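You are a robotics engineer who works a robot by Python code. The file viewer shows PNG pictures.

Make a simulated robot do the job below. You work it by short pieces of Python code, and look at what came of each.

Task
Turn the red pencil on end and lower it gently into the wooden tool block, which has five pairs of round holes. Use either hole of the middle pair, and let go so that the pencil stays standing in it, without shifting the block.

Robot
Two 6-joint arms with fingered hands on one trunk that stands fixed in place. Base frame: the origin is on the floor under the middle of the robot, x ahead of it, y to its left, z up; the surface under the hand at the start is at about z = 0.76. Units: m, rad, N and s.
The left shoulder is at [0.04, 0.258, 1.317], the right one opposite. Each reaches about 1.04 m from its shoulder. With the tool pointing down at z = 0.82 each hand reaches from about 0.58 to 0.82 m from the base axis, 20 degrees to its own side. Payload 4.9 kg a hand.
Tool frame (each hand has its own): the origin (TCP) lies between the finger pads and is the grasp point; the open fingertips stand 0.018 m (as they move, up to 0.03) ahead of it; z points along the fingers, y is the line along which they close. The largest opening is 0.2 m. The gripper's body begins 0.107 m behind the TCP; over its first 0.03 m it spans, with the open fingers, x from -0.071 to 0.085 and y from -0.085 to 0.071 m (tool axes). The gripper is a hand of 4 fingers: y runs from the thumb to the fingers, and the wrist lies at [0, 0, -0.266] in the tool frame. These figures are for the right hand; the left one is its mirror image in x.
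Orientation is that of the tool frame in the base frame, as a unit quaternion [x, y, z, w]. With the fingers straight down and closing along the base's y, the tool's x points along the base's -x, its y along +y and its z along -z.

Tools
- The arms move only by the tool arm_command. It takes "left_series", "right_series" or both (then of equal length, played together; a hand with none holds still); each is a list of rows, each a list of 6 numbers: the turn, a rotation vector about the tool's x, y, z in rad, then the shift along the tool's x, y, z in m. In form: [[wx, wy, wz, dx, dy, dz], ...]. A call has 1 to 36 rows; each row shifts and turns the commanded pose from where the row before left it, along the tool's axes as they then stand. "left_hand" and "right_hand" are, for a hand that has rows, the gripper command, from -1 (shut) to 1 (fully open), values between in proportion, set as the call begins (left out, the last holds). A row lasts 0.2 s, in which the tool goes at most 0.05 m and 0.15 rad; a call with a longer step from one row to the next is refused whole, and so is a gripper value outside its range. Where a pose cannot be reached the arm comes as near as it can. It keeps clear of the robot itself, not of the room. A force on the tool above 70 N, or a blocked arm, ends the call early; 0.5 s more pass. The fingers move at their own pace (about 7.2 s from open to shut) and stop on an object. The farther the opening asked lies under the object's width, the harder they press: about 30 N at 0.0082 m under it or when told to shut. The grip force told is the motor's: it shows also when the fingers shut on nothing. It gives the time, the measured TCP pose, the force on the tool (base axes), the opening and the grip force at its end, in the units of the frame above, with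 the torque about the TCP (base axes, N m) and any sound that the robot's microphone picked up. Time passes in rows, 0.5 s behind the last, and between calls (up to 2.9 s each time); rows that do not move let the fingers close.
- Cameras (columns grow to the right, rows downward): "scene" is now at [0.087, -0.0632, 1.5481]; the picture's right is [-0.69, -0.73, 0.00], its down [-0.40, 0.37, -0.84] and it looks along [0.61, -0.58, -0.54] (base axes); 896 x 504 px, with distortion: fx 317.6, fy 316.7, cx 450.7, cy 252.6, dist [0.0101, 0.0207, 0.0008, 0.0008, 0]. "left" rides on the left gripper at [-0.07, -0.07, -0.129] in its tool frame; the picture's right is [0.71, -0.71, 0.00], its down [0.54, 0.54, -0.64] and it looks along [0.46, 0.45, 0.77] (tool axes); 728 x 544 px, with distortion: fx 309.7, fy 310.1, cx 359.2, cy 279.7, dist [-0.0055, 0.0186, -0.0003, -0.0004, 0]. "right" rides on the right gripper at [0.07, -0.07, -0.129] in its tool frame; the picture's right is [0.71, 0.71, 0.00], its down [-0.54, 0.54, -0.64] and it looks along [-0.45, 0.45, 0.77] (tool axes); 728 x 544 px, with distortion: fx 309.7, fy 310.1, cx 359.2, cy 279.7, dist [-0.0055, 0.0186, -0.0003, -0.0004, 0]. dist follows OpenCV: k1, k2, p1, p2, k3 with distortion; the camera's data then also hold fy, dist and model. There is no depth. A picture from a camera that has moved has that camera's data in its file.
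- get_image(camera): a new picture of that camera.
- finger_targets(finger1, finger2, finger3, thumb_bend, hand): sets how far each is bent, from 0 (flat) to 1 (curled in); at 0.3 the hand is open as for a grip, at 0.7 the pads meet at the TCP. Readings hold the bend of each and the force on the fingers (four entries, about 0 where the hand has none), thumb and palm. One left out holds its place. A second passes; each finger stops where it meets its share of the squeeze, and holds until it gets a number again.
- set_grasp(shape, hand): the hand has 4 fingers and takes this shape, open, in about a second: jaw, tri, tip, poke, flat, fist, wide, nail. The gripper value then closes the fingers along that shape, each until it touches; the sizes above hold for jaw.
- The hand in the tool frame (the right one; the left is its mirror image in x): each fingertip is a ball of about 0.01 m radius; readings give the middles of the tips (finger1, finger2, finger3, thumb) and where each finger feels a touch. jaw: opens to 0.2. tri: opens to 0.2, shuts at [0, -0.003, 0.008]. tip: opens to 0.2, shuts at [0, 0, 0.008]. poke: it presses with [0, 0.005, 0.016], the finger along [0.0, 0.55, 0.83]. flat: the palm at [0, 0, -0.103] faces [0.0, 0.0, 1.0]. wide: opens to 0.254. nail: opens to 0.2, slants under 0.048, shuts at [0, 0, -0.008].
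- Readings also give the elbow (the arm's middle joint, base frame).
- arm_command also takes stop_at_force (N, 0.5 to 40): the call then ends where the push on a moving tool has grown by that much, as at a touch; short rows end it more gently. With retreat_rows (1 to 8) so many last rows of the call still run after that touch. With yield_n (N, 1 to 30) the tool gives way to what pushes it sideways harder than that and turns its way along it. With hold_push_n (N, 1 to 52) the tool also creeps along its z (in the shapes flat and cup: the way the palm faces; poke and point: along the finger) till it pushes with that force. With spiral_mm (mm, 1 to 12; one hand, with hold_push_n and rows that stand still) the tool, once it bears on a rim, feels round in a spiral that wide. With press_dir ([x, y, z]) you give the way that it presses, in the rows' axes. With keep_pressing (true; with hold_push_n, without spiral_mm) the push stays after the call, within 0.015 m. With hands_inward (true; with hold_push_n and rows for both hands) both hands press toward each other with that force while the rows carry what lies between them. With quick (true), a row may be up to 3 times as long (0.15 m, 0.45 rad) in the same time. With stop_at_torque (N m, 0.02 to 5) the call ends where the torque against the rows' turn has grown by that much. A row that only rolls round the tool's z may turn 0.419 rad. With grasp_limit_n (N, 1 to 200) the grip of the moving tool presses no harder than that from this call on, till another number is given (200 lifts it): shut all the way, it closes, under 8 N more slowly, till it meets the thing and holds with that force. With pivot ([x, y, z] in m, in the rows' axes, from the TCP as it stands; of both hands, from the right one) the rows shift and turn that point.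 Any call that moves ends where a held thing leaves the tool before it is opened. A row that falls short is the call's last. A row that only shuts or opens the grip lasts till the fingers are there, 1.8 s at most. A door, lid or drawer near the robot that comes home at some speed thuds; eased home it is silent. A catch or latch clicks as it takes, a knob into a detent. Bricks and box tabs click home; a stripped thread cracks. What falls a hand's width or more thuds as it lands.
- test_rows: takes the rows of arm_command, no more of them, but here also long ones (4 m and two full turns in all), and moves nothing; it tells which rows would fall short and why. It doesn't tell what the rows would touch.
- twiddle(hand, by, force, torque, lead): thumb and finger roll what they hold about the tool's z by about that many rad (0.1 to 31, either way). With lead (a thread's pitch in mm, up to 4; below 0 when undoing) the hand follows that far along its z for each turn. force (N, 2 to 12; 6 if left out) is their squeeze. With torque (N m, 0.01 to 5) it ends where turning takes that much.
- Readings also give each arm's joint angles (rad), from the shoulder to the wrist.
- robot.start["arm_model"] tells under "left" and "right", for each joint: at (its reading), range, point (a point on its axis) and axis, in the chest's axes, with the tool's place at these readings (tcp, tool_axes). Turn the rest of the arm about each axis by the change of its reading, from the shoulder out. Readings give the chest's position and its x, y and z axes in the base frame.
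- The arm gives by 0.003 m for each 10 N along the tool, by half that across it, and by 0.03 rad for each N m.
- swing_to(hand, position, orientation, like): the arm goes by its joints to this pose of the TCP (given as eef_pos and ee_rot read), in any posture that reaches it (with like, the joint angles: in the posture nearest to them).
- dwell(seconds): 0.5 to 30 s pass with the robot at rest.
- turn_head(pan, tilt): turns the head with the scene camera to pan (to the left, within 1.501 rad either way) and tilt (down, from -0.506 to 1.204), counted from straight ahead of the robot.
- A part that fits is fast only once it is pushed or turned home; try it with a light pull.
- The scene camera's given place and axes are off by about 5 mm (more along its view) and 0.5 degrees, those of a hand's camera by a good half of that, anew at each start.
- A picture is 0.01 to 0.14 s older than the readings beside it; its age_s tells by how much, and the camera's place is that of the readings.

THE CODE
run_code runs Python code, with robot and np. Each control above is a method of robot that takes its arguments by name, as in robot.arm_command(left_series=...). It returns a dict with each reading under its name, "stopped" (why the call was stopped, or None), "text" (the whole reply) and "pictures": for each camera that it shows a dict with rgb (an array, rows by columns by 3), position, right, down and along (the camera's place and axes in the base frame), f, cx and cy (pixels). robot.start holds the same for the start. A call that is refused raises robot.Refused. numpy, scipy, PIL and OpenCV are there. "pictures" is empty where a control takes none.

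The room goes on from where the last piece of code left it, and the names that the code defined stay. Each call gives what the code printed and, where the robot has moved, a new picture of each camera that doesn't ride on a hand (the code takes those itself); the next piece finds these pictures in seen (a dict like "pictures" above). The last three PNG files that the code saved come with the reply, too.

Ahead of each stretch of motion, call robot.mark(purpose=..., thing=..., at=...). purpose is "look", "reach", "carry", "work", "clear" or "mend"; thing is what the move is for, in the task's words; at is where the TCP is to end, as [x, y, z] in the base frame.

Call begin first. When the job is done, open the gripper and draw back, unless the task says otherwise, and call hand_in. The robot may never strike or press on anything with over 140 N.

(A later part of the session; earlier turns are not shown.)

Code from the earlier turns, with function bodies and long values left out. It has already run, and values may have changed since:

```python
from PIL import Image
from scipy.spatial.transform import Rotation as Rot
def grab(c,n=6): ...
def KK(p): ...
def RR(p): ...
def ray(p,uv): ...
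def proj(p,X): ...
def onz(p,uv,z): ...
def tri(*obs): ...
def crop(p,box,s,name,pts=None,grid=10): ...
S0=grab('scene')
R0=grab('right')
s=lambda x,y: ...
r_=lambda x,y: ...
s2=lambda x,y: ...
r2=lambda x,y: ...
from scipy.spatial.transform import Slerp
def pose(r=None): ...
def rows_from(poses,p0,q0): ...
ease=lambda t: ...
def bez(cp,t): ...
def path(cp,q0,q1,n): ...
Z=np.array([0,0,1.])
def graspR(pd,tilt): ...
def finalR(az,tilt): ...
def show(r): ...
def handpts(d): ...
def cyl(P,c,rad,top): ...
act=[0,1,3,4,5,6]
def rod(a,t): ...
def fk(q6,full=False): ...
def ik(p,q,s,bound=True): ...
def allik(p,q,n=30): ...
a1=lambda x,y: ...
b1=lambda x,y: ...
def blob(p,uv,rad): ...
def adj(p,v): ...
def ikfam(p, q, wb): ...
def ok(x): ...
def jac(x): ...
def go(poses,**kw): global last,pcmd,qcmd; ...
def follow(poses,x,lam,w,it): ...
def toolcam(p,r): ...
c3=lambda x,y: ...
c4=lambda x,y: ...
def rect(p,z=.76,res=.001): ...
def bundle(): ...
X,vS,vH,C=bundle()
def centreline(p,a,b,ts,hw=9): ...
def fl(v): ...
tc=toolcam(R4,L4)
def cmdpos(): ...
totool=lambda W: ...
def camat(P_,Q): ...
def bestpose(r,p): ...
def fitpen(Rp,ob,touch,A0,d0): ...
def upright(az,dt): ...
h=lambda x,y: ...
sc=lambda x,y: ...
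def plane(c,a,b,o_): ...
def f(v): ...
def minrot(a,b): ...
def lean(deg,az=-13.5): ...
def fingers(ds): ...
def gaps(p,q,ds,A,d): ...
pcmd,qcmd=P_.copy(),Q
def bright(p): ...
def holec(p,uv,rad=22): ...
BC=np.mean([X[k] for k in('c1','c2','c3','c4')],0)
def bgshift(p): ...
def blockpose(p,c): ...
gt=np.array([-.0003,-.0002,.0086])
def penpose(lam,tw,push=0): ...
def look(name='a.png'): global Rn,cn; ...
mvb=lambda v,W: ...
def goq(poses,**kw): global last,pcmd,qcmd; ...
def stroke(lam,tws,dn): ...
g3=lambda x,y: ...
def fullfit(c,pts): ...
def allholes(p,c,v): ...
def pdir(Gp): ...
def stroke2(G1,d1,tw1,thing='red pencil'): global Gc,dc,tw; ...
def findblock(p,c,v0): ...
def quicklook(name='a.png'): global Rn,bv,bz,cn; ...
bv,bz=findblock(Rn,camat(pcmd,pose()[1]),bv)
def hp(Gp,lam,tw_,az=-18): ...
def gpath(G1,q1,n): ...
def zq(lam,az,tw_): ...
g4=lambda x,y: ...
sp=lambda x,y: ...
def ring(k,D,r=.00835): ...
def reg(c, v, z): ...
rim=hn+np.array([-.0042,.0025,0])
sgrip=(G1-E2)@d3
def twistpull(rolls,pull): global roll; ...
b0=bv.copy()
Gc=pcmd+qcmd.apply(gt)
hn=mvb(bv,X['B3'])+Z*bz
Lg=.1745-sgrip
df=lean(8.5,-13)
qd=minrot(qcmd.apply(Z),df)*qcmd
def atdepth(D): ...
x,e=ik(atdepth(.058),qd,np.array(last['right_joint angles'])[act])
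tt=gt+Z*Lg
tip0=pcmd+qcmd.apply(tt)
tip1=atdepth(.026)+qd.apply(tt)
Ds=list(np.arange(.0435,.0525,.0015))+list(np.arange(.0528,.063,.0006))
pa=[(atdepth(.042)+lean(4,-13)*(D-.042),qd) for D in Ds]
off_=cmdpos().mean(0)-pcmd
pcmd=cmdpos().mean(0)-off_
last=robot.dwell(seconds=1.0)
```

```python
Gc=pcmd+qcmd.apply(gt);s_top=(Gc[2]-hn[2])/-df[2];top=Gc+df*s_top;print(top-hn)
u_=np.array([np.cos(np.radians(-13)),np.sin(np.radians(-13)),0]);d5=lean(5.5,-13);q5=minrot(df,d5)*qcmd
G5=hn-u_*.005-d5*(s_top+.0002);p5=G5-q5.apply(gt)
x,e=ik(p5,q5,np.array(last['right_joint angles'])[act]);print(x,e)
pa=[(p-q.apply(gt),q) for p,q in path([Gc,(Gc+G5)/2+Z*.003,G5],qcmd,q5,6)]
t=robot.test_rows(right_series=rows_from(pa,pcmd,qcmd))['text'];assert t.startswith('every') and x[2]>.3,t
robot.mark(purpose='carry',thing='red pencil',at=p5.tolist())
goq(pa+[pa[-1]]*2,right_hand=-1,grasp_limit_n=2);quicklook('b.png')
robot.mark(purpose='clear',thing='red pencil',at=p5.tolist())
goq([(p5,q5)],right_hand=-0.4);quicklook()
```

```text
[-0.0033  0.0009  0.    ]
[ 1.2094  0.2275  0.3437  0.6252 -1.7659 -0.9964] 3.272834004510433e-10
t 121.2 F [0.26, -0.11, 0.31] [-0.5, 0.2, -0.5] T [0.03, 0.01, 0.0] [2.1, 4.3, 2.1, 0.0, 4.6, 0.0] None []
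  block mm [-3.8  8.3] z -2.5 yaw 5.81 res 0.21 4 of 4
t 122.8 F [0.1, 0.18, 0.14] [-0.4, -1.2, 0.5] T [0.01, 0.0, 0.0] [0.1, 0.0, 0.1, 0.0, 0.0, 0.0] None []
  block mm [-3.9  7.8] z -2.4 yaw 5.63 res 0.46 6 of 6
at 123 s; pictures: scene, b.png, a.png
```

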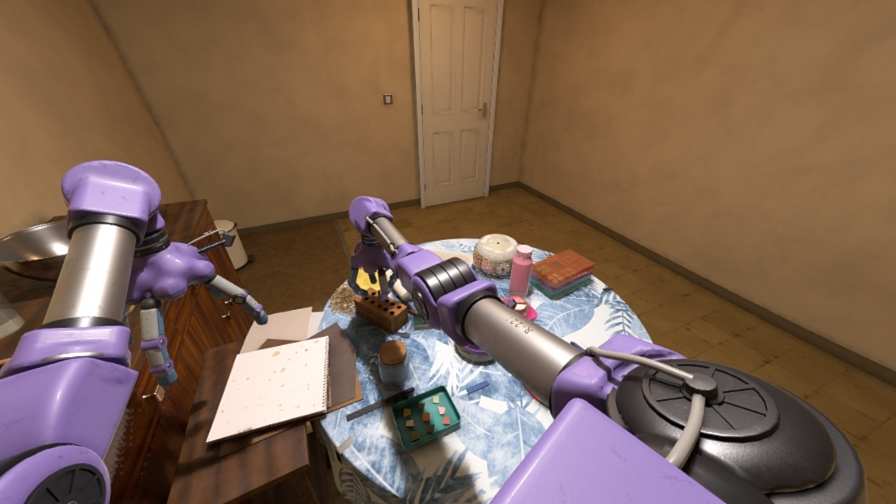

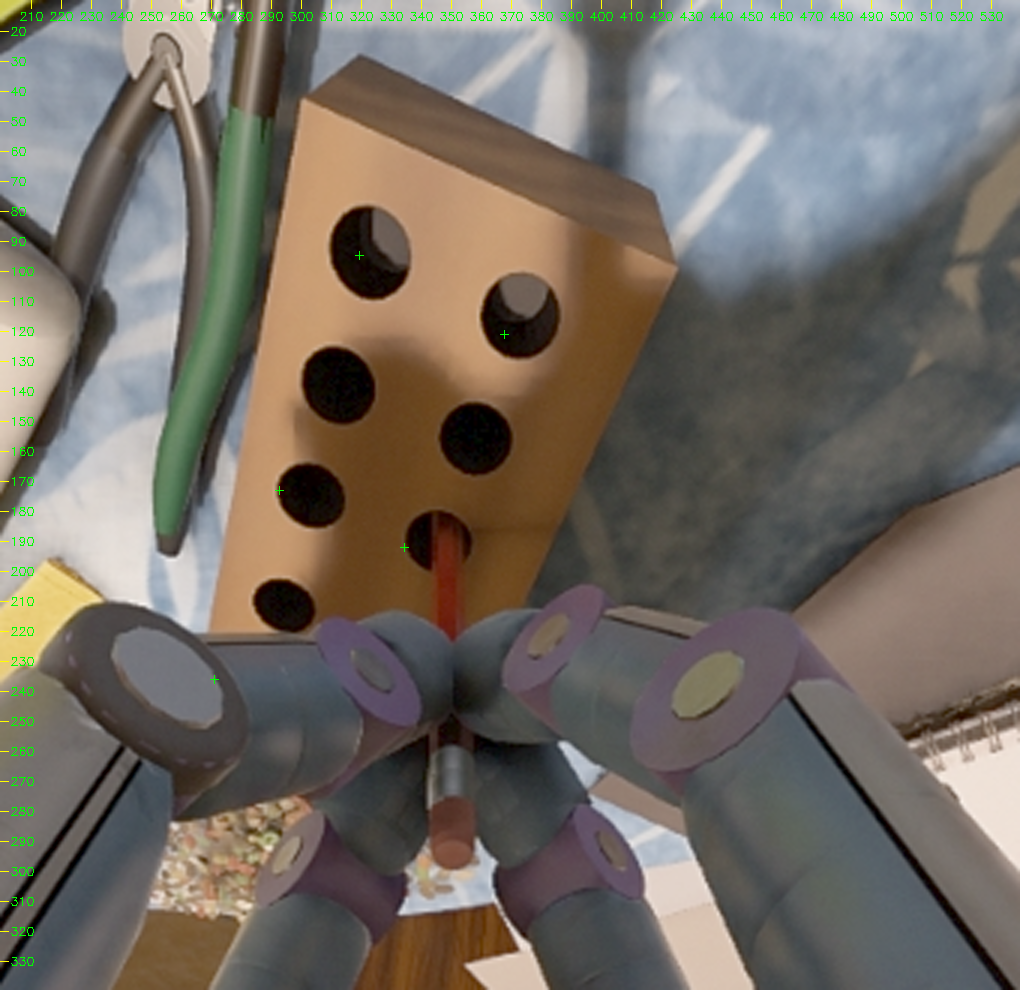

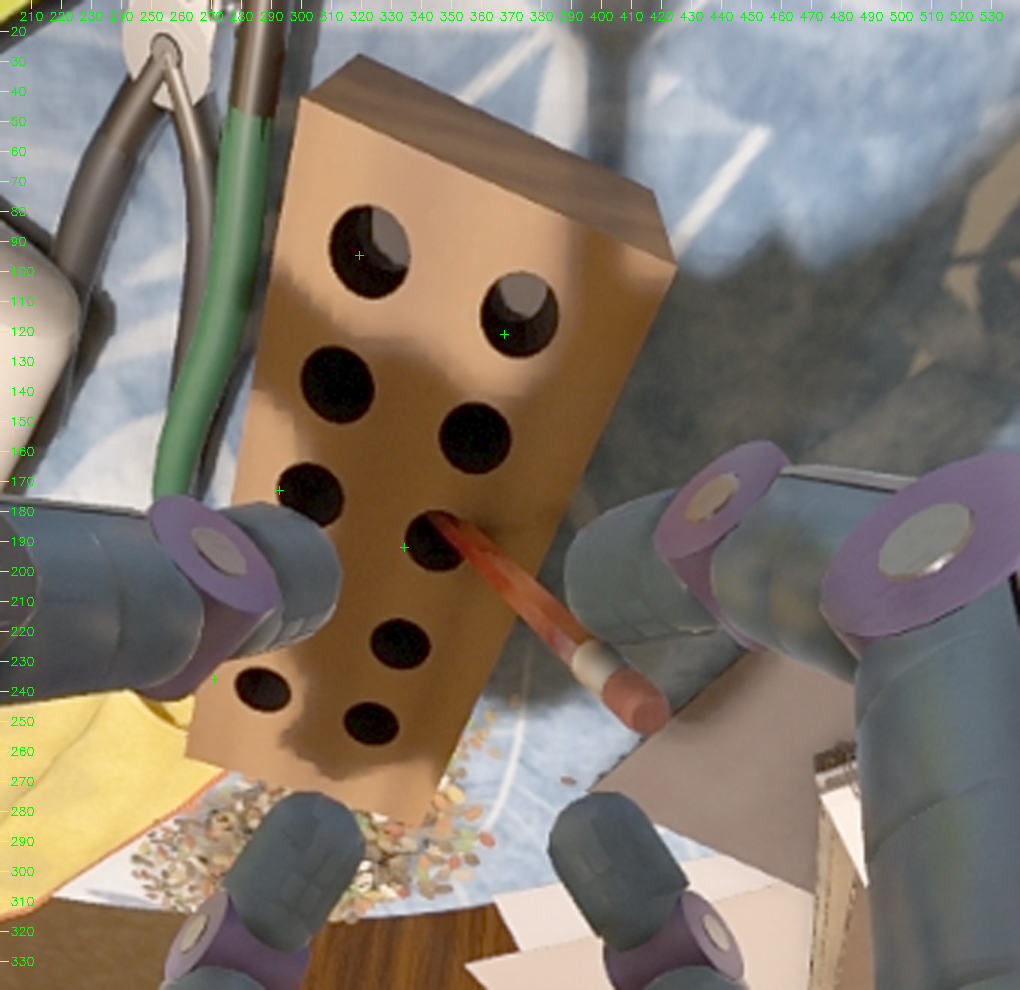

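```python
bv=np.array([-.0043,.0088,np.radians(5.65)]);hn=mvb(bv,X['B3'])
R24=grab('right',2);v_,z_=findblock(R24,cn,bv);c24=dict(cn);c24['position']=cn['position']-np.r_[v_[:2]-bv[:2],z_];bz=0
crop(bright(R24),(200,10,540,340),3,'a.png',proj(c24,np.vstack([ring('B1',.028),ring('A1',.035)])))
E=onz(c24,g4(648,713),hn[2]+.105);rim=hn+np.array([-.0047,.0025,0]);dp=(rim-E)/np.linalg.norm(rim-E);print(E-hn,np.degrees(np.arccos(-dp[2])))
tabz=.76
print('paper corner',onz(adj(R0,vH),(403,340),tabz+.003),'notebook corner',tri((adj(R0,vH),(438.5,335)),(adj(S0,vS),(328,336))))
cor={k:mvb(bv,X[k]) for k in('c1','c2','c3','c4')};print(cor)
ex=(cor['c3']+cor['c4']-cor['c1']-cor['c2']);ex[2]=0;ex/=np.linalg.norm(ex);ey=np.cross(Z,ex);Bc=mvb(bv,BC)
cpt=Bc+ex*.055+ey*.0385;cpt[2]=.812;cpt_home=Rot.from_rotvec([0,0,-bv[2]]).apply(cpt-Bc)+BC;print(cpt,cpt_home-cpt)
qn=finalR(np.radians(-14),np.radians(40))*Rot.from_rotvec([0,0,np.radians(28)]);th=np.array([0,-.11,.008])
pn0=cpt+ey*.018-qn.apply(th);pn1=cpt_home+ey*.0085-qn.apply(th);print(pn0,pn1,qn.apply(th))
def model(ds):
    F=fingers(ds).reshape(-1,3);P_=[np.c_[F,np.full(len(F),.013)]]
    a=np.linspace(0,2*np.pi,13)[:-1]
    for z in(-.13,-.16):P_.append(np.c_[.06*np.cos(a),.06*np.sin(a),0*a+z,0*a+.028])
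    P_.append([[.07,-.07,-.129,.025],[.08,-.08,-.145,.025],[0,0,-.21,.05],[0,0,-.266,.06]]);return np.vstack(P_)
def clear(p,q,ds):
    M=model(ds);W_=q.apply(M[:,:3])+p;rel=W_-E;a=(np.linalg.norm(rel-np.outer(np.clip(rel@dp,0,.12),dp),axis=1)-M[:,3]-.004).min()
    r=W_-Bc;b=(np.linalg.norm(np.maximum(np.c_[np.abs(r@ex)-.088,np.abs(r@ey)-.0385,W_[:,2]-.8285],0),axis=1)-M[:,3]).min()
    j=(np.hypot(np.maximum(np.linalg.norm(W_[:,:2]-[.61,-.353],axis=1)-.045,0),np.maximum(W_[:,2]-.861,0))-M[:,3]).min()
    return np.round([a,b,j,(W_[:,2]-M[:,3]).min()],3)
up=pcmd+np.array([-.012,.0,.065])
pa=path([pcmd,up+[0,0,.03],up+[.02,.15,.06],pn0+[0,.02,.09],pn0+Z*.05],qcmd,qn,18)
sl=Slerp([0,1],Rot.concatenate([qcmd,qn]));pa=[(p,sl(ease(np.clip((i+1-4)/14,0,1)))) for i,(p,q) in enumerate(pa)]
x=np.array(last['right_joint angles'])[act];Lp_,Lq=np.array(last['left_eef_pos']),Rot.from_quat(last['left_ee_rot']);ML=model([.11]*4)*[-1,1,1,1];WL=Lq.apply(ML[:,:3])+Lp_
def leftgap(p,q,ds):
    M=model(ds);return round((np.linalg.norm((q.apply(M[:,:3])+p)[:,None]-WL[None],axis=2)-M[:,3:]-ML[:,3]).min(),3)
for p,q in pa:
    x,e=ik(p,q,x);print(p,clear(p,q,[.04]*4),leftgap(p,q,[.04]*4),np.round(x,2),round(e,4))
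for p in(pn0+Z*.05,pn0,pn1):
    x,e=ik(p,qn,x);print(p,clear(p,qn,[.04,.04,.04,.1]),leftgap(p,qn,[.04]*4),np.round(x,2),round(e,4))
print(robot.test_rows(right_series=rows_from(pa+[(pn0,qn),(pn1,qn)],pcmd,qcmd))['text'])
```

```text
block mm [-4.4  7.1] z -2.3 yaw 5.65 res 0.42 6 of 6
[-0.0469  0.0208  0.105 ] 23.650549654066637
paper corner [ 0.9147 -0.3216  0.763 ] notebook corner (array([ 0.8478, -0.2688,  0.7893]), [0.0010013491324052776, 0.0010013491324049554])
{'c1': array([ 0.7549, -0.5037,  0.827 ]), 'c2': array([ 0.7381, -0.428 ,  0.8286]), 'c3': array([ 0.9113, -0.3938,  0.8273]), 'c4': array([ 0.9229, -0.4684,  0.8296])}
[ 0.878  -0.3998  0.812 ] [ 0.0089 -0.0136  0.    ]
[ 0.9242 -0.2945  0.8567] [ 0.935  -0.3174  0.8567] [-0.0498 -0.0877 -0.0447]
[ 0.8036 -0.4349  0.9221] [-0.003  0.069  0.112  0.897] 0.225 [ 1.2   0.23  0.37  0.64 -1.79 -0.98] 0.0
[ 0.8026 -0.434   0.9313] [-0.005  0.078  0.116  0.906] 0.223 [ 1.18  0.23  0.43  0.67 -1.84 -0.95] 0.0
[ 0.8016 -0.4305  0.9446] [-0.009  0.091  0.122  0.92 ] 0.218 [ 1.16  0.23  0.5   0.7  -1.91 -0.91] 0.0
[ 0.8014 -0.4229  0.96  ] [0.    0.107 0.129 0.935] 0.209 [ 1.15  0.22  0.55  0.74 -1.98 -0.87] 0.0
[ 0.803  -0.4102  0.9752] [0.018 0.123 0.138 0.95 ] 0.196 [ 1.14  0.21  0.62  0.77 -2.04 -0.81] 0.0
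[ 0.8075 -0.3929  0.9878] [0.037 0.138 0.147 0.961] 0.175 [ 1.11  0.19  0.71  0.79 -2.08 -0.75] 0.0
[ 0.8153 -0.3722  0.9961] [0.047 0.146 0.155 0.968] 0.153 [ 1.08  0.16  0.79  0.78 -2.07 -0.69] 0.0
[ 0.8268 -0.3504  0.9988] [0.06  0.149 0.163 0.968] 0.133 [ 1.04  0.13  0.85  0.74 -2.02 -0.66] 0.0
[ 0.8416 -0.3298  0.9956] [0.07  0.149 0.173 0.963] 0.112 [ 1.01  0.1   0.89  0.66 -1.93 -0.64] 0.0
[ 0.8584 -0.3125  0.987 ] [0.08  0.144 0.183 0.952] 0.092 [ 0.98  0.06  0.91  0.57 -1.8  -0.63] 0.0
[ 0.8758 -0.2997  0.9743] [0.086 0.135 0.177 0.937] 0.077 [ 0.95  0.04  0.91  0.46 -1.65 -0.63] 0.0
[ 0.892  -0.2918  0.9595] [0.086 0.123 0.156 0.92 ] 0.071 [ 0.92  0.02  0.9   0.36 -1.49 -0.62] 0.0
[ 0.9054 -0.2883  0.9444] [0.089 0.111 0.135 0.903] 0.075 [ 0.89  0.    0.88  0.26 -1.34 -0.6 ] 0.0
[ 0.9151 -0.2881  0.9309] [0.091 0.098 0.119 0.888] 0.073 [ 0.87 -0.01  0.86  0.17 -1.2  -0.58] 0.0
[ 0.9208 -0.2897  0.9201] [0.088 0.086 0.107 0.875] 0.067 [ 0.84 -0.01  0.86  0.09 -1.09 -0.54] 0.0
[ 0.9235 -0.2919  0.9126] [0.082 0.078 0.099 0.866] 0.062 [ 0.81 -0.02  0.86  0.03 -1.01 -0.51] 0.0
[ 0.9242 -0.2938  0.9082] [0.079 0.073 0.094 0.861] 0.06 [ 0.8  -0.02  0.86 -0.02 -0.97 -0.48] 0.0
[ 0.9242 -0.2945  0.9067] [0.078 0.072 0.093 0.859] 0.06 [ 0.79 -0.02  0.86 -0.03 -0.95 -0.47] 0.0
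[ 0.9242 -0.2945  0.9067] [0.044 0.031 0.093 0.853] 0.06 [ 0.79 -0.02  0.86 -0.03 -0.95 -0.47] 0.0
[ 0.9242 -0.2945  0.8567] [0.041 0.005 0.079 0.803] 0.076 [ 0.81 -0.02  0.71 -0.12 -0.79 -0.46] 0.0
[ 0.935  -0.3174  0.8567] [ 0.028 -0.013  0.08   0.803] 0.098 [ 0.87  0.01  0.6  -0.11 -0.73 -0.49] 0.0
every row is in reach
right fingertips at the last pose, as now bent (base frame): [[0.923, -0.295, 0.826], [0.961, -0.287, 0.868], [0.958, -0.342, 0.881], [0.92, -0.35, 0.839]]
at 127 s; pictures: scene, a.png
```

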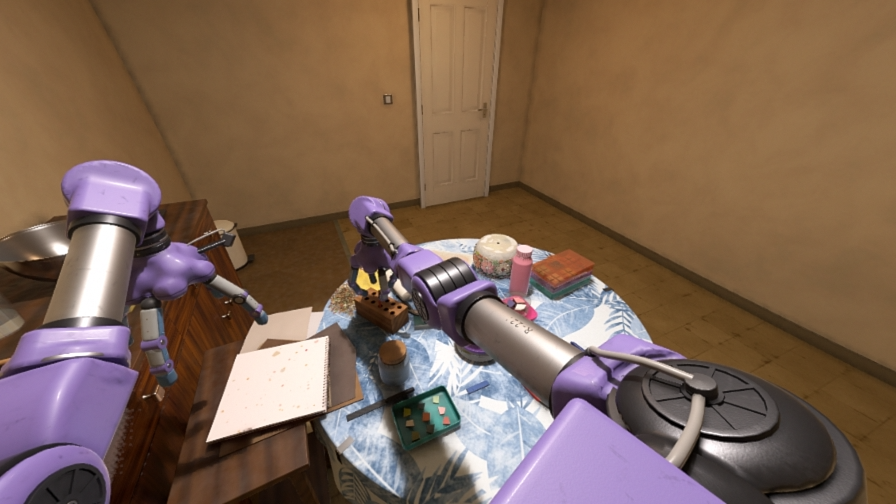

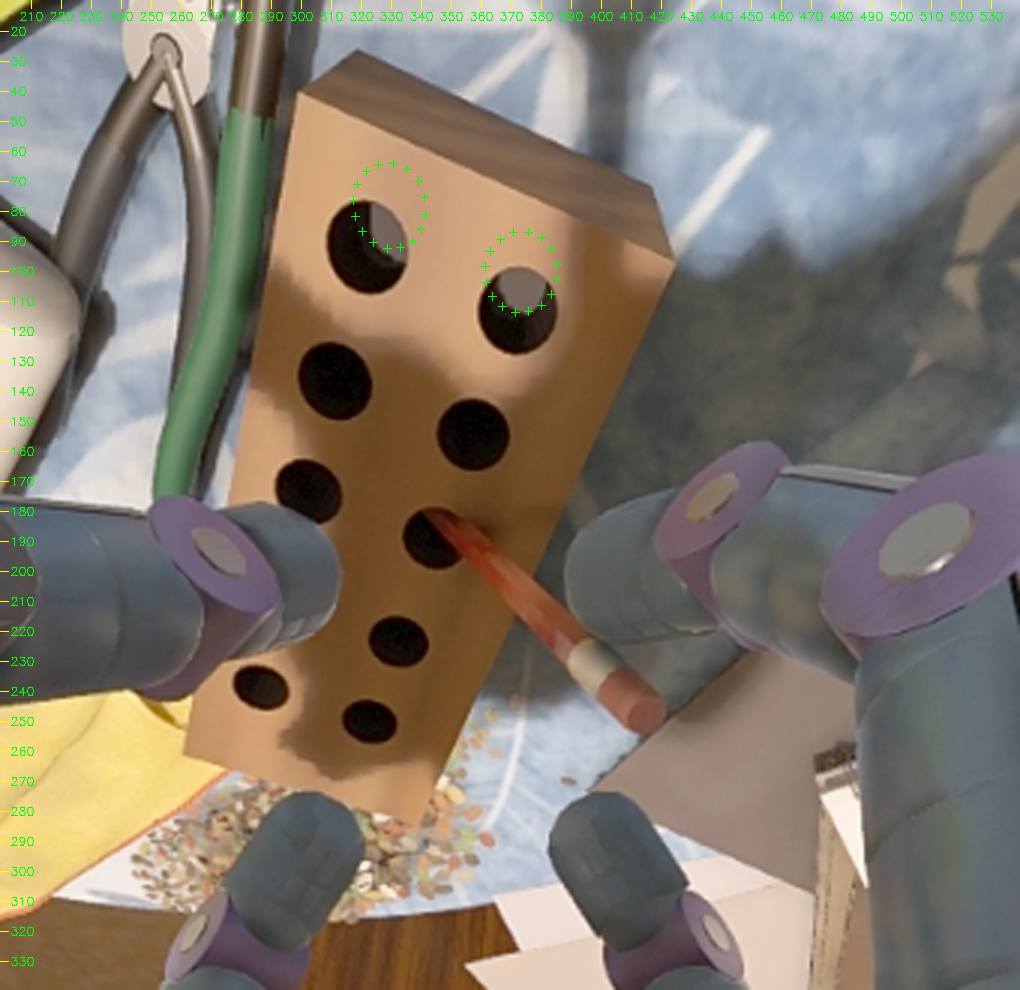

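```python
for i in range(2):
    last=robot.dwell(seconds=1.0);quicklook()
Ra=Rn
print([np.round(holec(p,proj(cn,mvb(bv,X['B2'])+Z*bz)[0]),2) for p in(R24,Ra)],[np.round(holec(p,proj(cn,mvb(bv,X['A5'])+Z*bz)[0]),2) for p in(R24,Ra)])
```

```text
t 131.4 F [0.13, -0.25, -0.02] [0.8, -0.2, -0.7] T [-0.02, 0.03, 0.01] [0.1, 0.1, 0.1, 0.0, 0.1, 0.0] None []
  block mm [-5.  6.] z -2.4 yaw 5.67 res 0.35 6 of 6
t 133.4 F [-0.13, 0.17, 0.05] [-0.2, 0.0, 0.7] T [0.0, 0.0, -0.03] [0.0, 0.1, 0.0, 0.1, 0.1, 0.1] None []
  block mm [-5.2  5.6] z -2.5 yaw 5.68 res 0.29 6 of 6
[array([357.3 , 154.65]), array([356.15, 152.42])] [array([286.48, 238.64]), array([285.29, 237.11])]
at 134 s; pictures: scene, a.png
```

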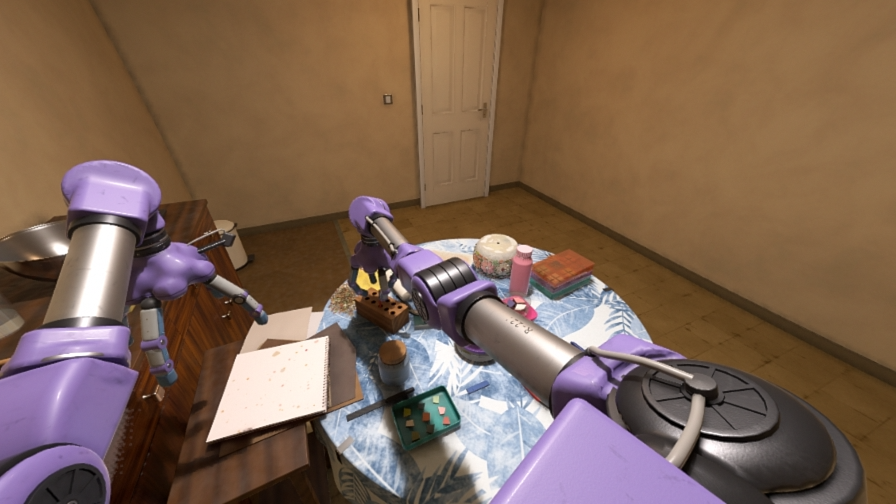

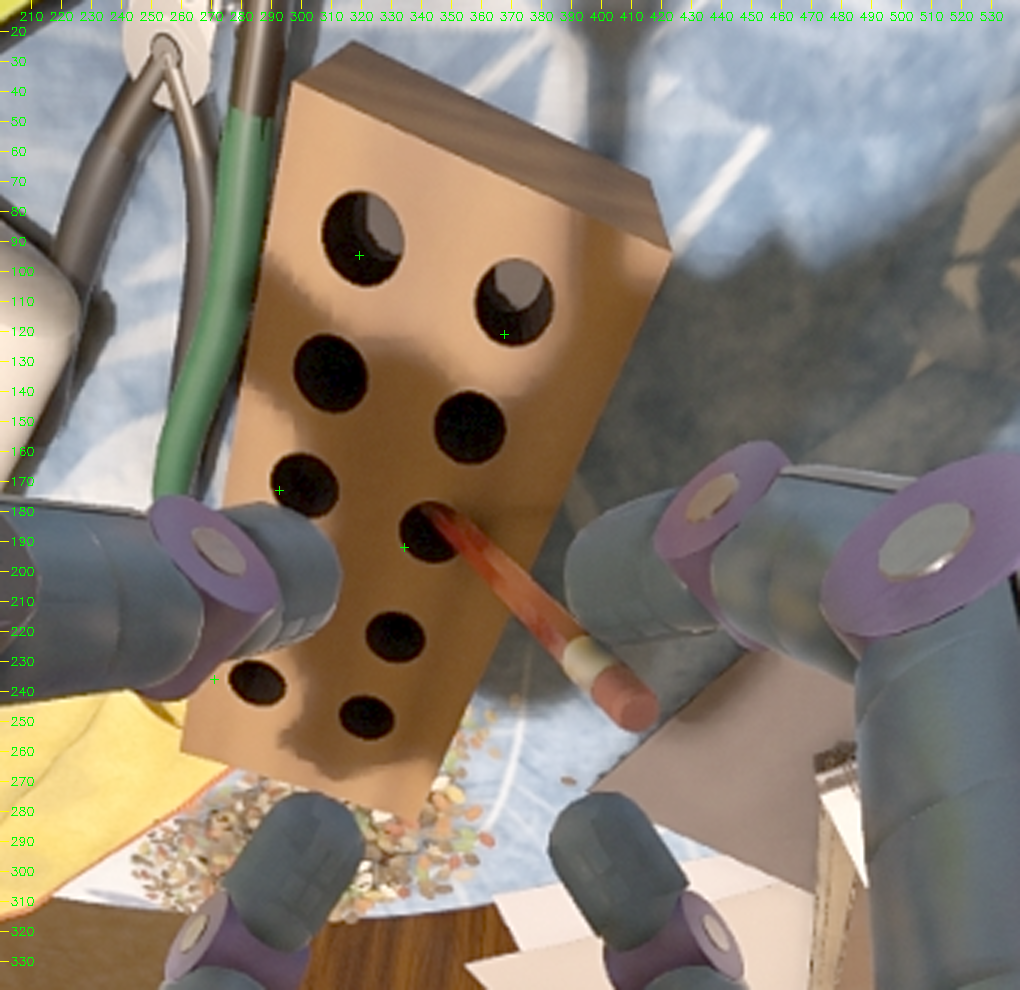

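```python
hn=mvb(bv,X['B3'])+Z*bz+np.array([-.0005,-.0009,0])
E=onz(cn,g4(634,708),hn[2]+.105)+np.array([-.0005,-.0009,0]);rim=hn+np.array([-.0045,.003,0]);d2=(rim-E)/np.linalg.norm(rim-E);print(E-hn,np.degrees(np.arccos(-d2[2])))
q1=minrot(qcmd.apply(Z),d2)*qcmd;G1=E+d2*.034+Z*.0015;p1=G1-q1.apply(gt);G_=pcmd+qcmd.apply(gt)
pa=[(p-q.apply(gt),q) for p,q in path([G_,G_+qcmd.apply([.018,-.004,0]),G1],qcmd,q1,8)];print([float(gaps(p,q,[.04]*4,E,d2).min().round(3)) for p,q in pa])
robot.mark(purpose='mend',thing='red pencil',at=p1.tolist())
goq(pa);Gc=G1;quicklook()
crop(bright(Rn),(300,150,410,320),6,'b.png',proj(tc,np.array([gt-Z*.034,gt,gt+Z*.08])))
```

```text
[-0.0456  0.02    0.105 ] 22.964420804727112
[0.001, 0.005, 0.011, 0.016, 0.02, 0.023, 0.025, 0.026]
t 135.7 F None [1.0, 0.3, -1.0] T [0.01, 0.01, -0.02] [0.0, 0.1, 0.1, 0.1, 0.0, 0.0] None []
  block mm [-7.   5.2] z -1.5 yaw 5.81 res 0.48 7 of 7
at 136 s; pictures: scene, a.png, b.png
```

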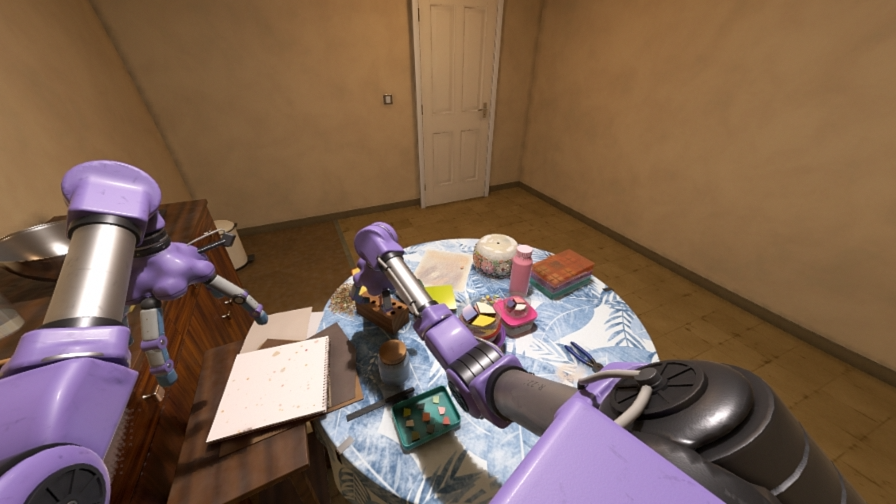

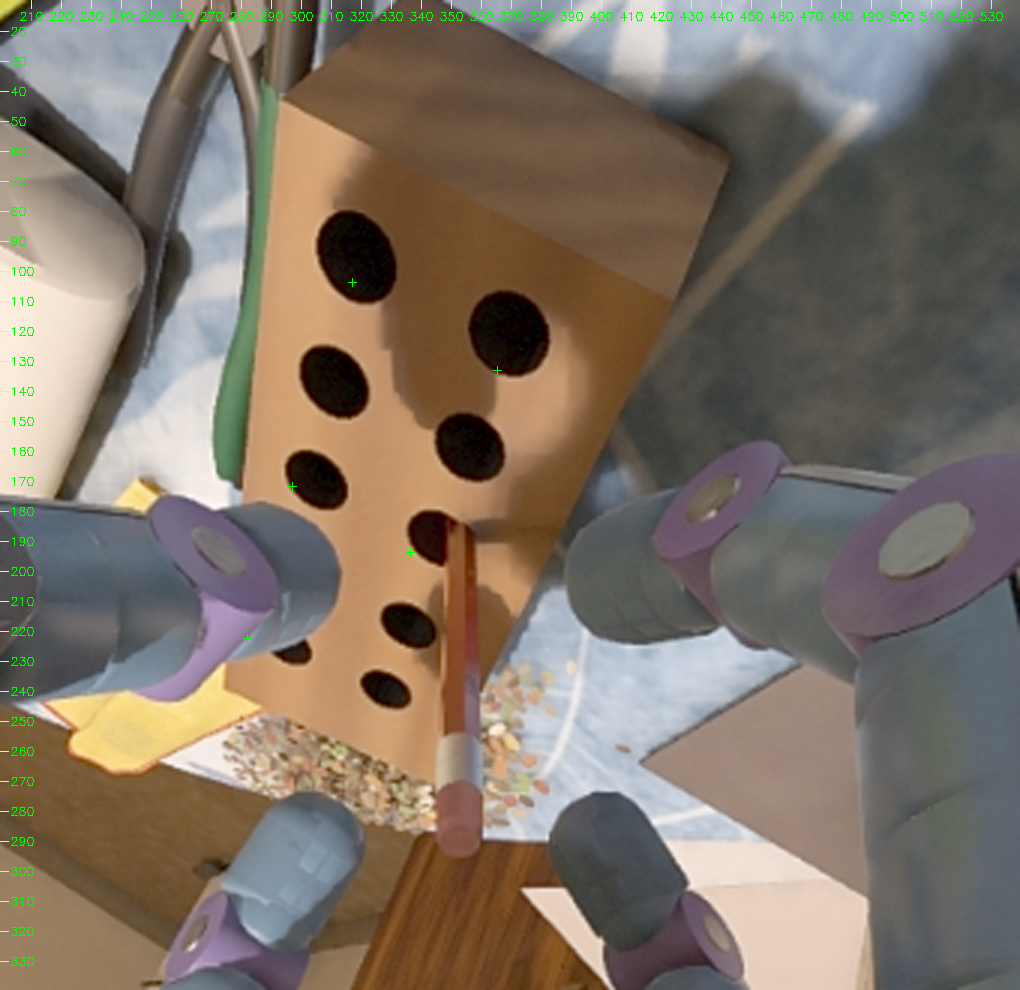

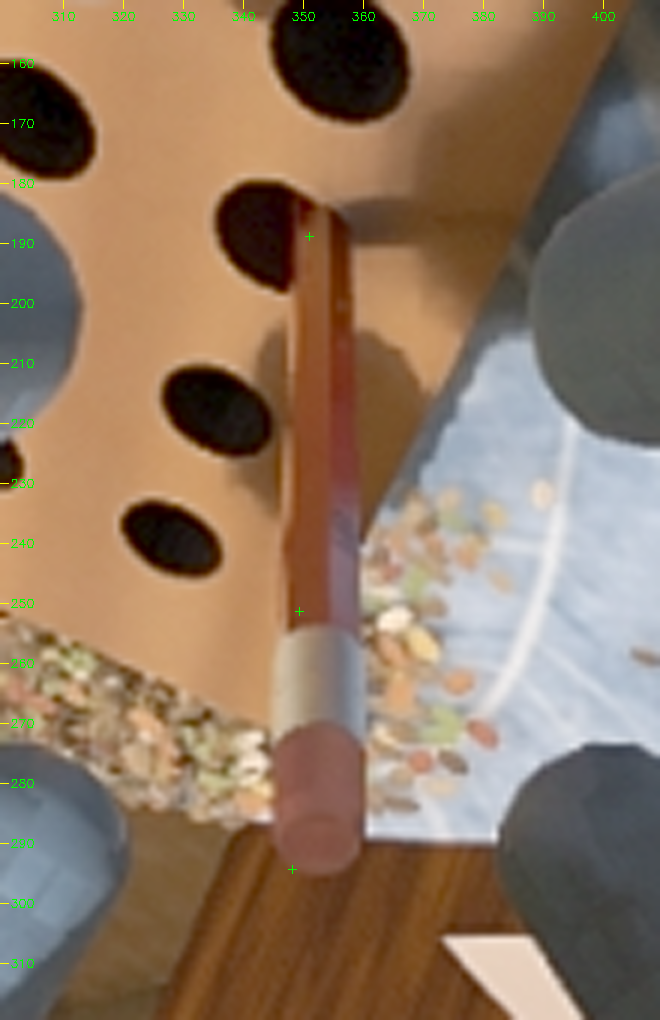

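```python
p1=pcmd+qcmd.apply([.002,0,.0028])
robot.mark(purpose='mend',thing='red pencil',at=p1.tolist())
goq([(p1,qcmd)]*3,right_hand=-1,grasp_limit_n=6);print(last['right_finger forces'],last.get('right_mean force'))
qa=qcmd;roll=0.;b0=bv.copy()
if min(last['right_finger forces'][:3])>1.5:
  for rolls,pull in[([.55,0],.007),([-.5,0],.014),([.55,0],.022)]:
    twistpull(rolls,pull);quicklook()
    if np.linalg.norm(bv[:2]-b0[:2])>.004 or bz>.002 or last['right_mean force'][2]<-1:print('block follows');break
```

```text
[0.0, 0.1, 0.1, 0.1, 0.0, 0.0] [0.1, -0.02, 0.14]
at 137 s; pictures: scene
```

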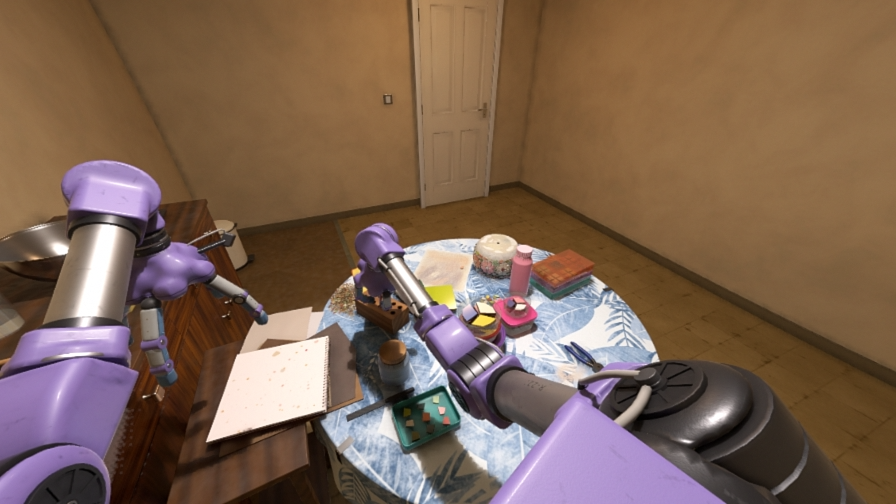

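```python
goq([(pcmd,qcmd)]*3,right_hand=-1,grasp_limit_n=6);print(last['right_finger forces'],last['right_fingertips'],last.get('right_mean force'))
if min(last['right_finger forces'][:3])>1.5:
  for rolls,pull in[([.55,0],.007),([-.5,0],.014),([.55,0],.022)]:
    twistpull(rolls,pull);quicklook()
    if np.linalg.norm(bv[:2]-b0[:2])>.004 or bz>.002 or last['right_mean force'][2]<-1:print('block follows');break
```

```text
[7.1, 7.9, 4.3, 0.0, 7.4, 0.0] [[0.0113, -0.0006, 0.0084], [-0.0011, 0.0113, 0.0093], [-0.0115, -0.0007, 0.008], [-0.0001, -0.0114, 0.0092]] [-0.01, 0.06, 0.58]
t 143.9 F [-0.15, 0.19, 0.28] [0.9, 0.2, 0.9] T [-0.01, 0.05, -0.01] [8.0, 7.8, 5.5, 0.1, 7.3, 0.0] None []
  block mm [-7.2  4.5] z -2.1 yaw 4.95 res 0.29 6 of 6
t 146.6 F [0.25, 0.14, -0.47] [0.6, 0.6, -0.3] T [0.0, -0.02, 0.01] [7.7, 8.0, 5.0, 0.0, 7.7, 0.0] None []
  block mm [-8.4  6.8] z -1.5 yaw 4.55 res 0.26 8 of 8
t 149.4 F [0.07, 0.0, -0.16] [-0.2, -0.7, -0.1] T [0.02, 0.01, 0.05] [7.8, 8.5, 5.1, 0.0, 7.7, 0.1] None []
  block mm [-8.7  5.5] z -0.8 yaw 4.56 res 0.39 8 of 8
at 150 s; pictures: scene, a.png
```

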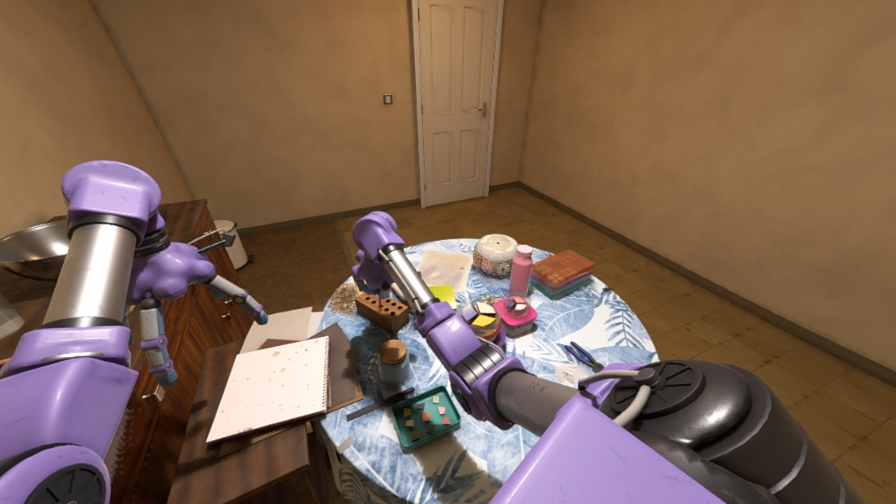

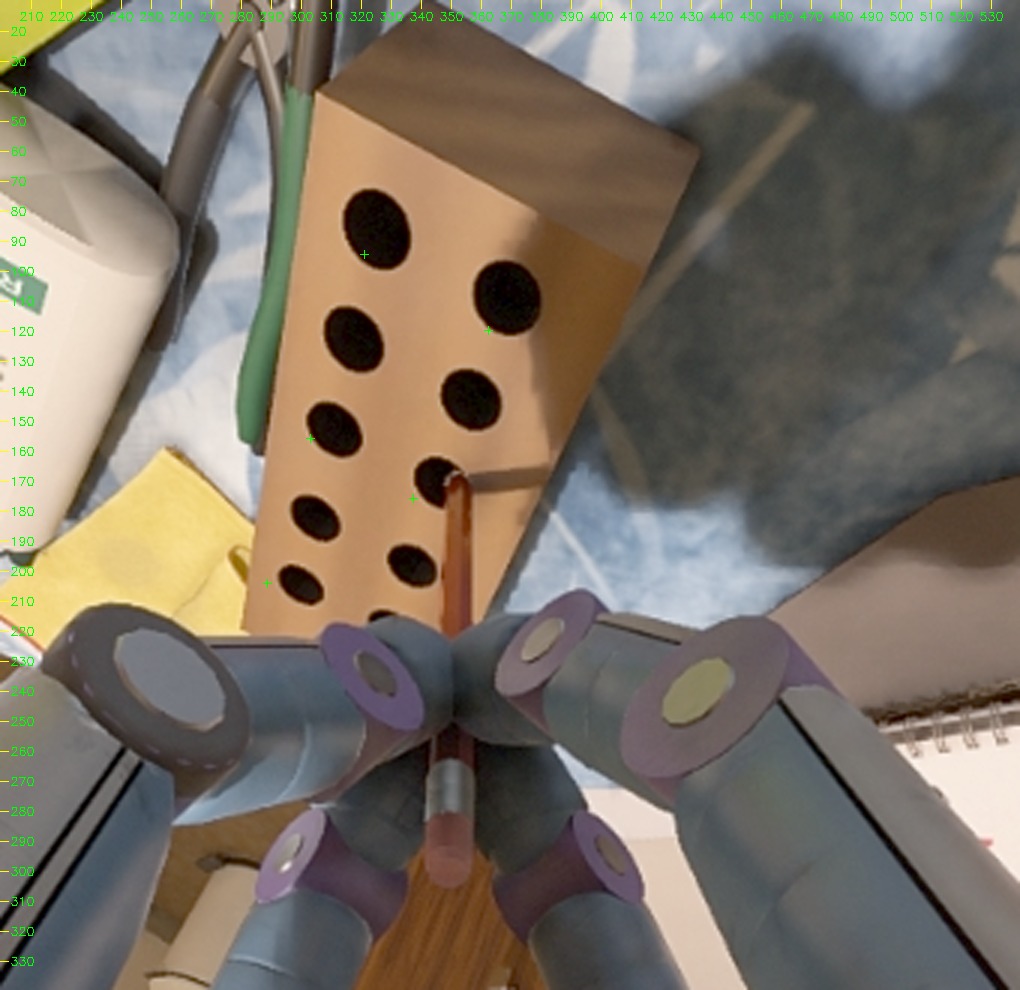

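```python
def lpose(r=None):
    r=r or last;return np.array(r['left_eef_pos'],float),Rot.from_quat(r['left_ee_rot'])
lp,lq=lpose();sgrip=.037
dg=lq.apply([-1,1,0]);az0=np.arctan2(dg[1],dg[0]);azh=np.radians(44);lq1=Rot.from_rotvec(Z*(azh-az0))*lq
uh=np.array([np.cos(azh),np.sin(azh),0]);Mh=lp+lq.apply([0,0,.007])
qh=finalR(azh,0);ph=Mh-uh*(.085-sgrip)-qh.apply(gt);ph0=ph-Z*.012-uh*.008
zt=qcmd.apply(Z);n=24
pos=path([pcmd-zt*.028,pcmd-zt*.10,ph0-uh*.14-Z*.05,ph0],qcmd,qh,n)
pa=[(pcmd-zt*d,qcmd) for d in(.004,.011,.019,.027)]+pos
la=[(lp,q) for p,q in path([lp,lp],lq,lq1,14)]+[(lp,lq1)]*(len(pa)-14)
def handgap(p,q,dr,lq_,dl):
    M=model([dr]*4);ML=model([dl]*4)*[-1,1,1,1];WL=lq_.apply(ML[:,:3])+lp
    pen=q.apply([gt+Z*s_ for s_ in np.linspace(0,.138,30)])+p
    return np.round([(np.linalg.norm((q.apply(M[:,:3])+p)[:,None]-WL[None],axis=2)-M[:,3:]-ML[:,3]).min(),(np.linalg.norm(pen[:,None]-WL[None],axis=2)-ML[:,3]-.004).min()],3)
x=np.array(last['right_joint angles'])[act]
for i,(p,q) in list(enumerate(pa))[1::2]:
    x,e=ik(p,q,x);print(p,q.apply(gt+Z*.138)+p,handgap(p,q,.0115,la[i][1],max(.035,.11-.0028*i)),np.round(x,2),round(e,4),fk(x,1)[2][2].round(2))
print(handgap(ph,qh,.0115,lq1,.035),handgap(ph,qh,.0115,lq1,.017),handgap(ph,qh,.022,lq1,.017))
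rw=np.array(rows_from(pa,pcmd,qcmd));print(np.linalg.norm(rw[:,:3],axis=1).max(),np.linalg.norm(rw[:,3:],axis=1).max())
lq2=Rot.from_rotvec(-Z*np.pi/2)*lq1;lq3=Rot.from_rotvec(-Z*np.pi/2)*lq2
print(robot.test_rows(right_series=rows_from(pa+[(ph,qh)]+[(ph-uh*.07,qh)]*3+[(ph,qh)],pcmd,qcmd),left_series=rows_from(la+[(lp,lq1)]*2+[(lp,lq2),(lp,lq3),(lp,lq3)],lp,lq))['text'])
```

```text
[ 0.7596 -0.418   0.9554] [ 0.8127 -0.4402  0.8205] [0.173 0.325] [ 0.68  0.24  1.33  0.75 -2.01 -0.76] 0.0 [ 0.29 -0.35  1.06]
[ 0.7539 -0.4156  0.9701] [ 0.8069 -0.4378  0.8352] [0.17  0.314] [ 0.68  0.25  1.37  0.78 -2.07 -0.72] 0.0 [ 0.29 -0.35  1.06]
[ 0.7518 -0.4146  0.9748] [ 0.8084 -0.4348  0.8411] [0.17 0.31] [ 0.66  0.26  1.41  0.81 -2.06 -0.73] 0.0 [ 0.29 -0.35  1.05]
[ 0.746  -0.4093  0.9845] [ 0.8119 -0.4238  0.8543] [0.172 0.3  ] [ 0.61  0.29  1.5   0.86 -2.02 -0.76] 0.0 [ 0.27 -0.37  1.04]
[ 0.7345 -0.3945  0.9967] [ 0.8133 -0.3997  0.8732] [0.176 0.283] [ 0.52  0.34  1.64  0.94 -1.93 -0.81] 0.0 [ 0.24 -0.38  1.03]
[ 0.7168 -0.366   1.0088] [ 0.8098 -0.3584  0.8957] [0.177 0.256] [ 0.4   0.39  1.79  0.99 -1.79 -0.88] 0.0 [ 0.2  -0.4   1.01]
[ 0.6953 -0.3232  1.0192] [ 0.8012 -0.3003  0.9204] [0.169 0.218] [ 0.27  0.42  1.94  1.   -1.6  -0.97] 0.0 [ 0.16 -0.41  1.  ]
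[ 0.6744 -0.2697  1.0279] [ 0.7898 -0.23    0.9467] [0.147 0.169] [ 0.15  0.39  2.05  0.98 -1.39 -1.13] 0.0 [ 0.12 -0.4   0.98]
[ 0.6593 -0.2123  1.0359] [ 0.7795 -0.1557  0.9739] [0.116 0.113] [ 0.06  0.29  2.1   0.96 -1.22 -1.36] 0.0 [ 0.09 -0.37  0.96]
[ 0.654  -0.1585  1.0442] [ 0.7743 -0.0865  1.0015] [0.081 0.062] [ 0.01  0.15  2.09  1.02 -1.09 -1.65] 0.0 [ 0.08 -0.32  0.95]
[ 0.6592 -0.1143  1.0533] [ 0.7762 -0.0296  1.0279] [0.055 0.029] [ 0.02  0.04  2.03  1.14 -1.03 -1.93] 0.0 [ 0.08 -0.27  0.95]
[ 0.6717 -0.0831  1.0625] [0.7836 0.0109 1.0507] [0.034 0.018] [ 0.06 -0.02  1.95  1.27 -1.   -2.16] 0.0 [ 0.09 -0.25  0.95]
[ 0.6846 -0.065   1.0697] [0.792  0.0347 1.0669] [0.017 0.014] [ 0.1  -0.04  1.87  1.38 -1.   -2.3 ] 0.0 [ 0.11 -0.24  0.95]
[ 0.6903 -0.0591  1.0726] [0.7959 0.0426 1.0729] [0.01 0.01] [ 0.13 -0.05  1.84  1.42 -1.   -2.35] 0.0 [ 0.12 -0.24  0.95]
[0.    0.008] [ 0.005 -0.005] [ 0.002 -0.005]
0.09606852592839724 0.03021125491529309
every row is in reach
left fingertips at the last pose, as now bent (base frame): [[0.627, -0.013, 1.084], [0.735, -0.124, 1.084], [0.847, -0.016, 1.084], [0.739, 0.096, 1.084]]
right fingertips at the last pose, as now bent (base frame): [[0.701, -0.048, 1.075], [0.694, -0.04, 1.087], [0.701, -0.048, 1.098], [0.709, -0.056, 1.086]]
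at 153 s; pictures: scene
```

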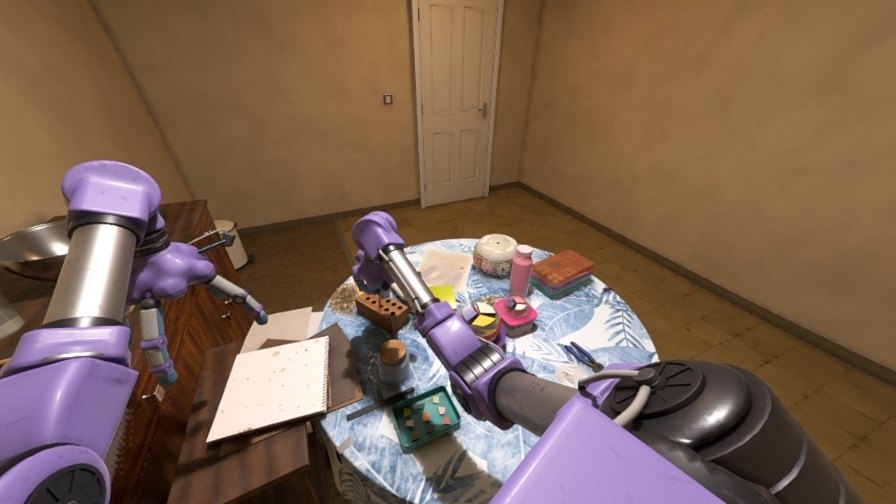

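```python
ph=Mh-uh*(.086-sgrip)-qh.apply(gt)
robot.mark(purpose='mend',thing='red pencil',at=ph0.tolist())
last=robot.arm_command(right_series=rows_from(pa,pcmd,qcmd),left_series=rows_from(la,lp,lq),left_hand=-0.62);pcmd,qcmd=pa[-1];lqc=lq1
print(last['text'])
RL=grab('left',2);RR_=grab('right',2)
Image.fromarray(bright(RL)['rgb']).resize((1456,1088),Image.LANCZOS).save('a.png');crop(bright(RR_),(200,60,520,340),4,'b.png')
```

```text
time_s: 158.9
left_eef_pos: [0.7367, -0.0154, 1.0922]
left_ee_rot: [0.009, 1.0, -0.001, -0.001]
left_wrist_force: [-0.1, 0.0, -0.5]
left_torque: [-0.01, -0.01, 0.01]
left_width: 0.0385
left_finger_force: 0.1
left_shape: jaw
left_bend: [0.63, 0.63, 0.62, 0.62]
left_finger forces: [0.1, 0.0, 0.0, 0.1, 0.0, 0.1]
left_fingertips: [[-0.0277, -0.0005, 0.0081], [-0.0002, 0.0282, 0.0077], [0.0284, -0.0001, 0.0082], [-0.0003, -0.0289, 0.0081]]
left_joint angles: [1.26, -0.394, 0.0, 0.667, 0.89, -2.539, 2.901]
left_elbow: [0.3808, 0.1118, 1.2458]
right_eef_pos: [0.689, -0.059, 1.0747]
right_ee_rot: [-0.264, 0.654, 0.268, 0.656]
right_wrist_force: [-1.4, 0.6, 0.4]
right_torque: [-0.03, -0.02, -0.02]
right_width: 0.0
right_finger_force: 6.3
right_shape: jaw
right_bend: [0.69, 0.69, 0.69, 0.7]
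right_finger forces: [7.4, 8.1, 5.0, 0.0, 7.3, 0.1]
right_fingertips: [[0.0114, -0.0005, 0.0087], [-0.0007, 0.011, 0.009], [-0.012, -0.0003, 0.0086], [-0.0007, -0.0112, 0.0089]]
right_touch: [[0.0031, -0.0003, 0.0088], [0.0004, 0.004, 0.0093], [-0.0033, -0.0005, 0.0088], [-0.0003, -0.0039, 0.0089]]
right_joint angles: [0.124, -0.045, 0.0, 1.843, 1.424, -1.0, -2.34]
right_elbow: [0.1192, -0.2396, 0.952]
left joints allow a turn about the tool's z of: [5.76, 0.0]
right joints allow a turn about the tool's z of: [5.236, -0.524]
chest position: [-0.0003, 0.0, 1.3173]
chest axes: [[1.0, 0.0, 0.0], [0.0, 1.0, 0.0], [0.0, 0.0, 1.0]]
head pan, tilt: [-0.757, 0.576]
at 159 s; pictures: scene, a.png, b.png
```

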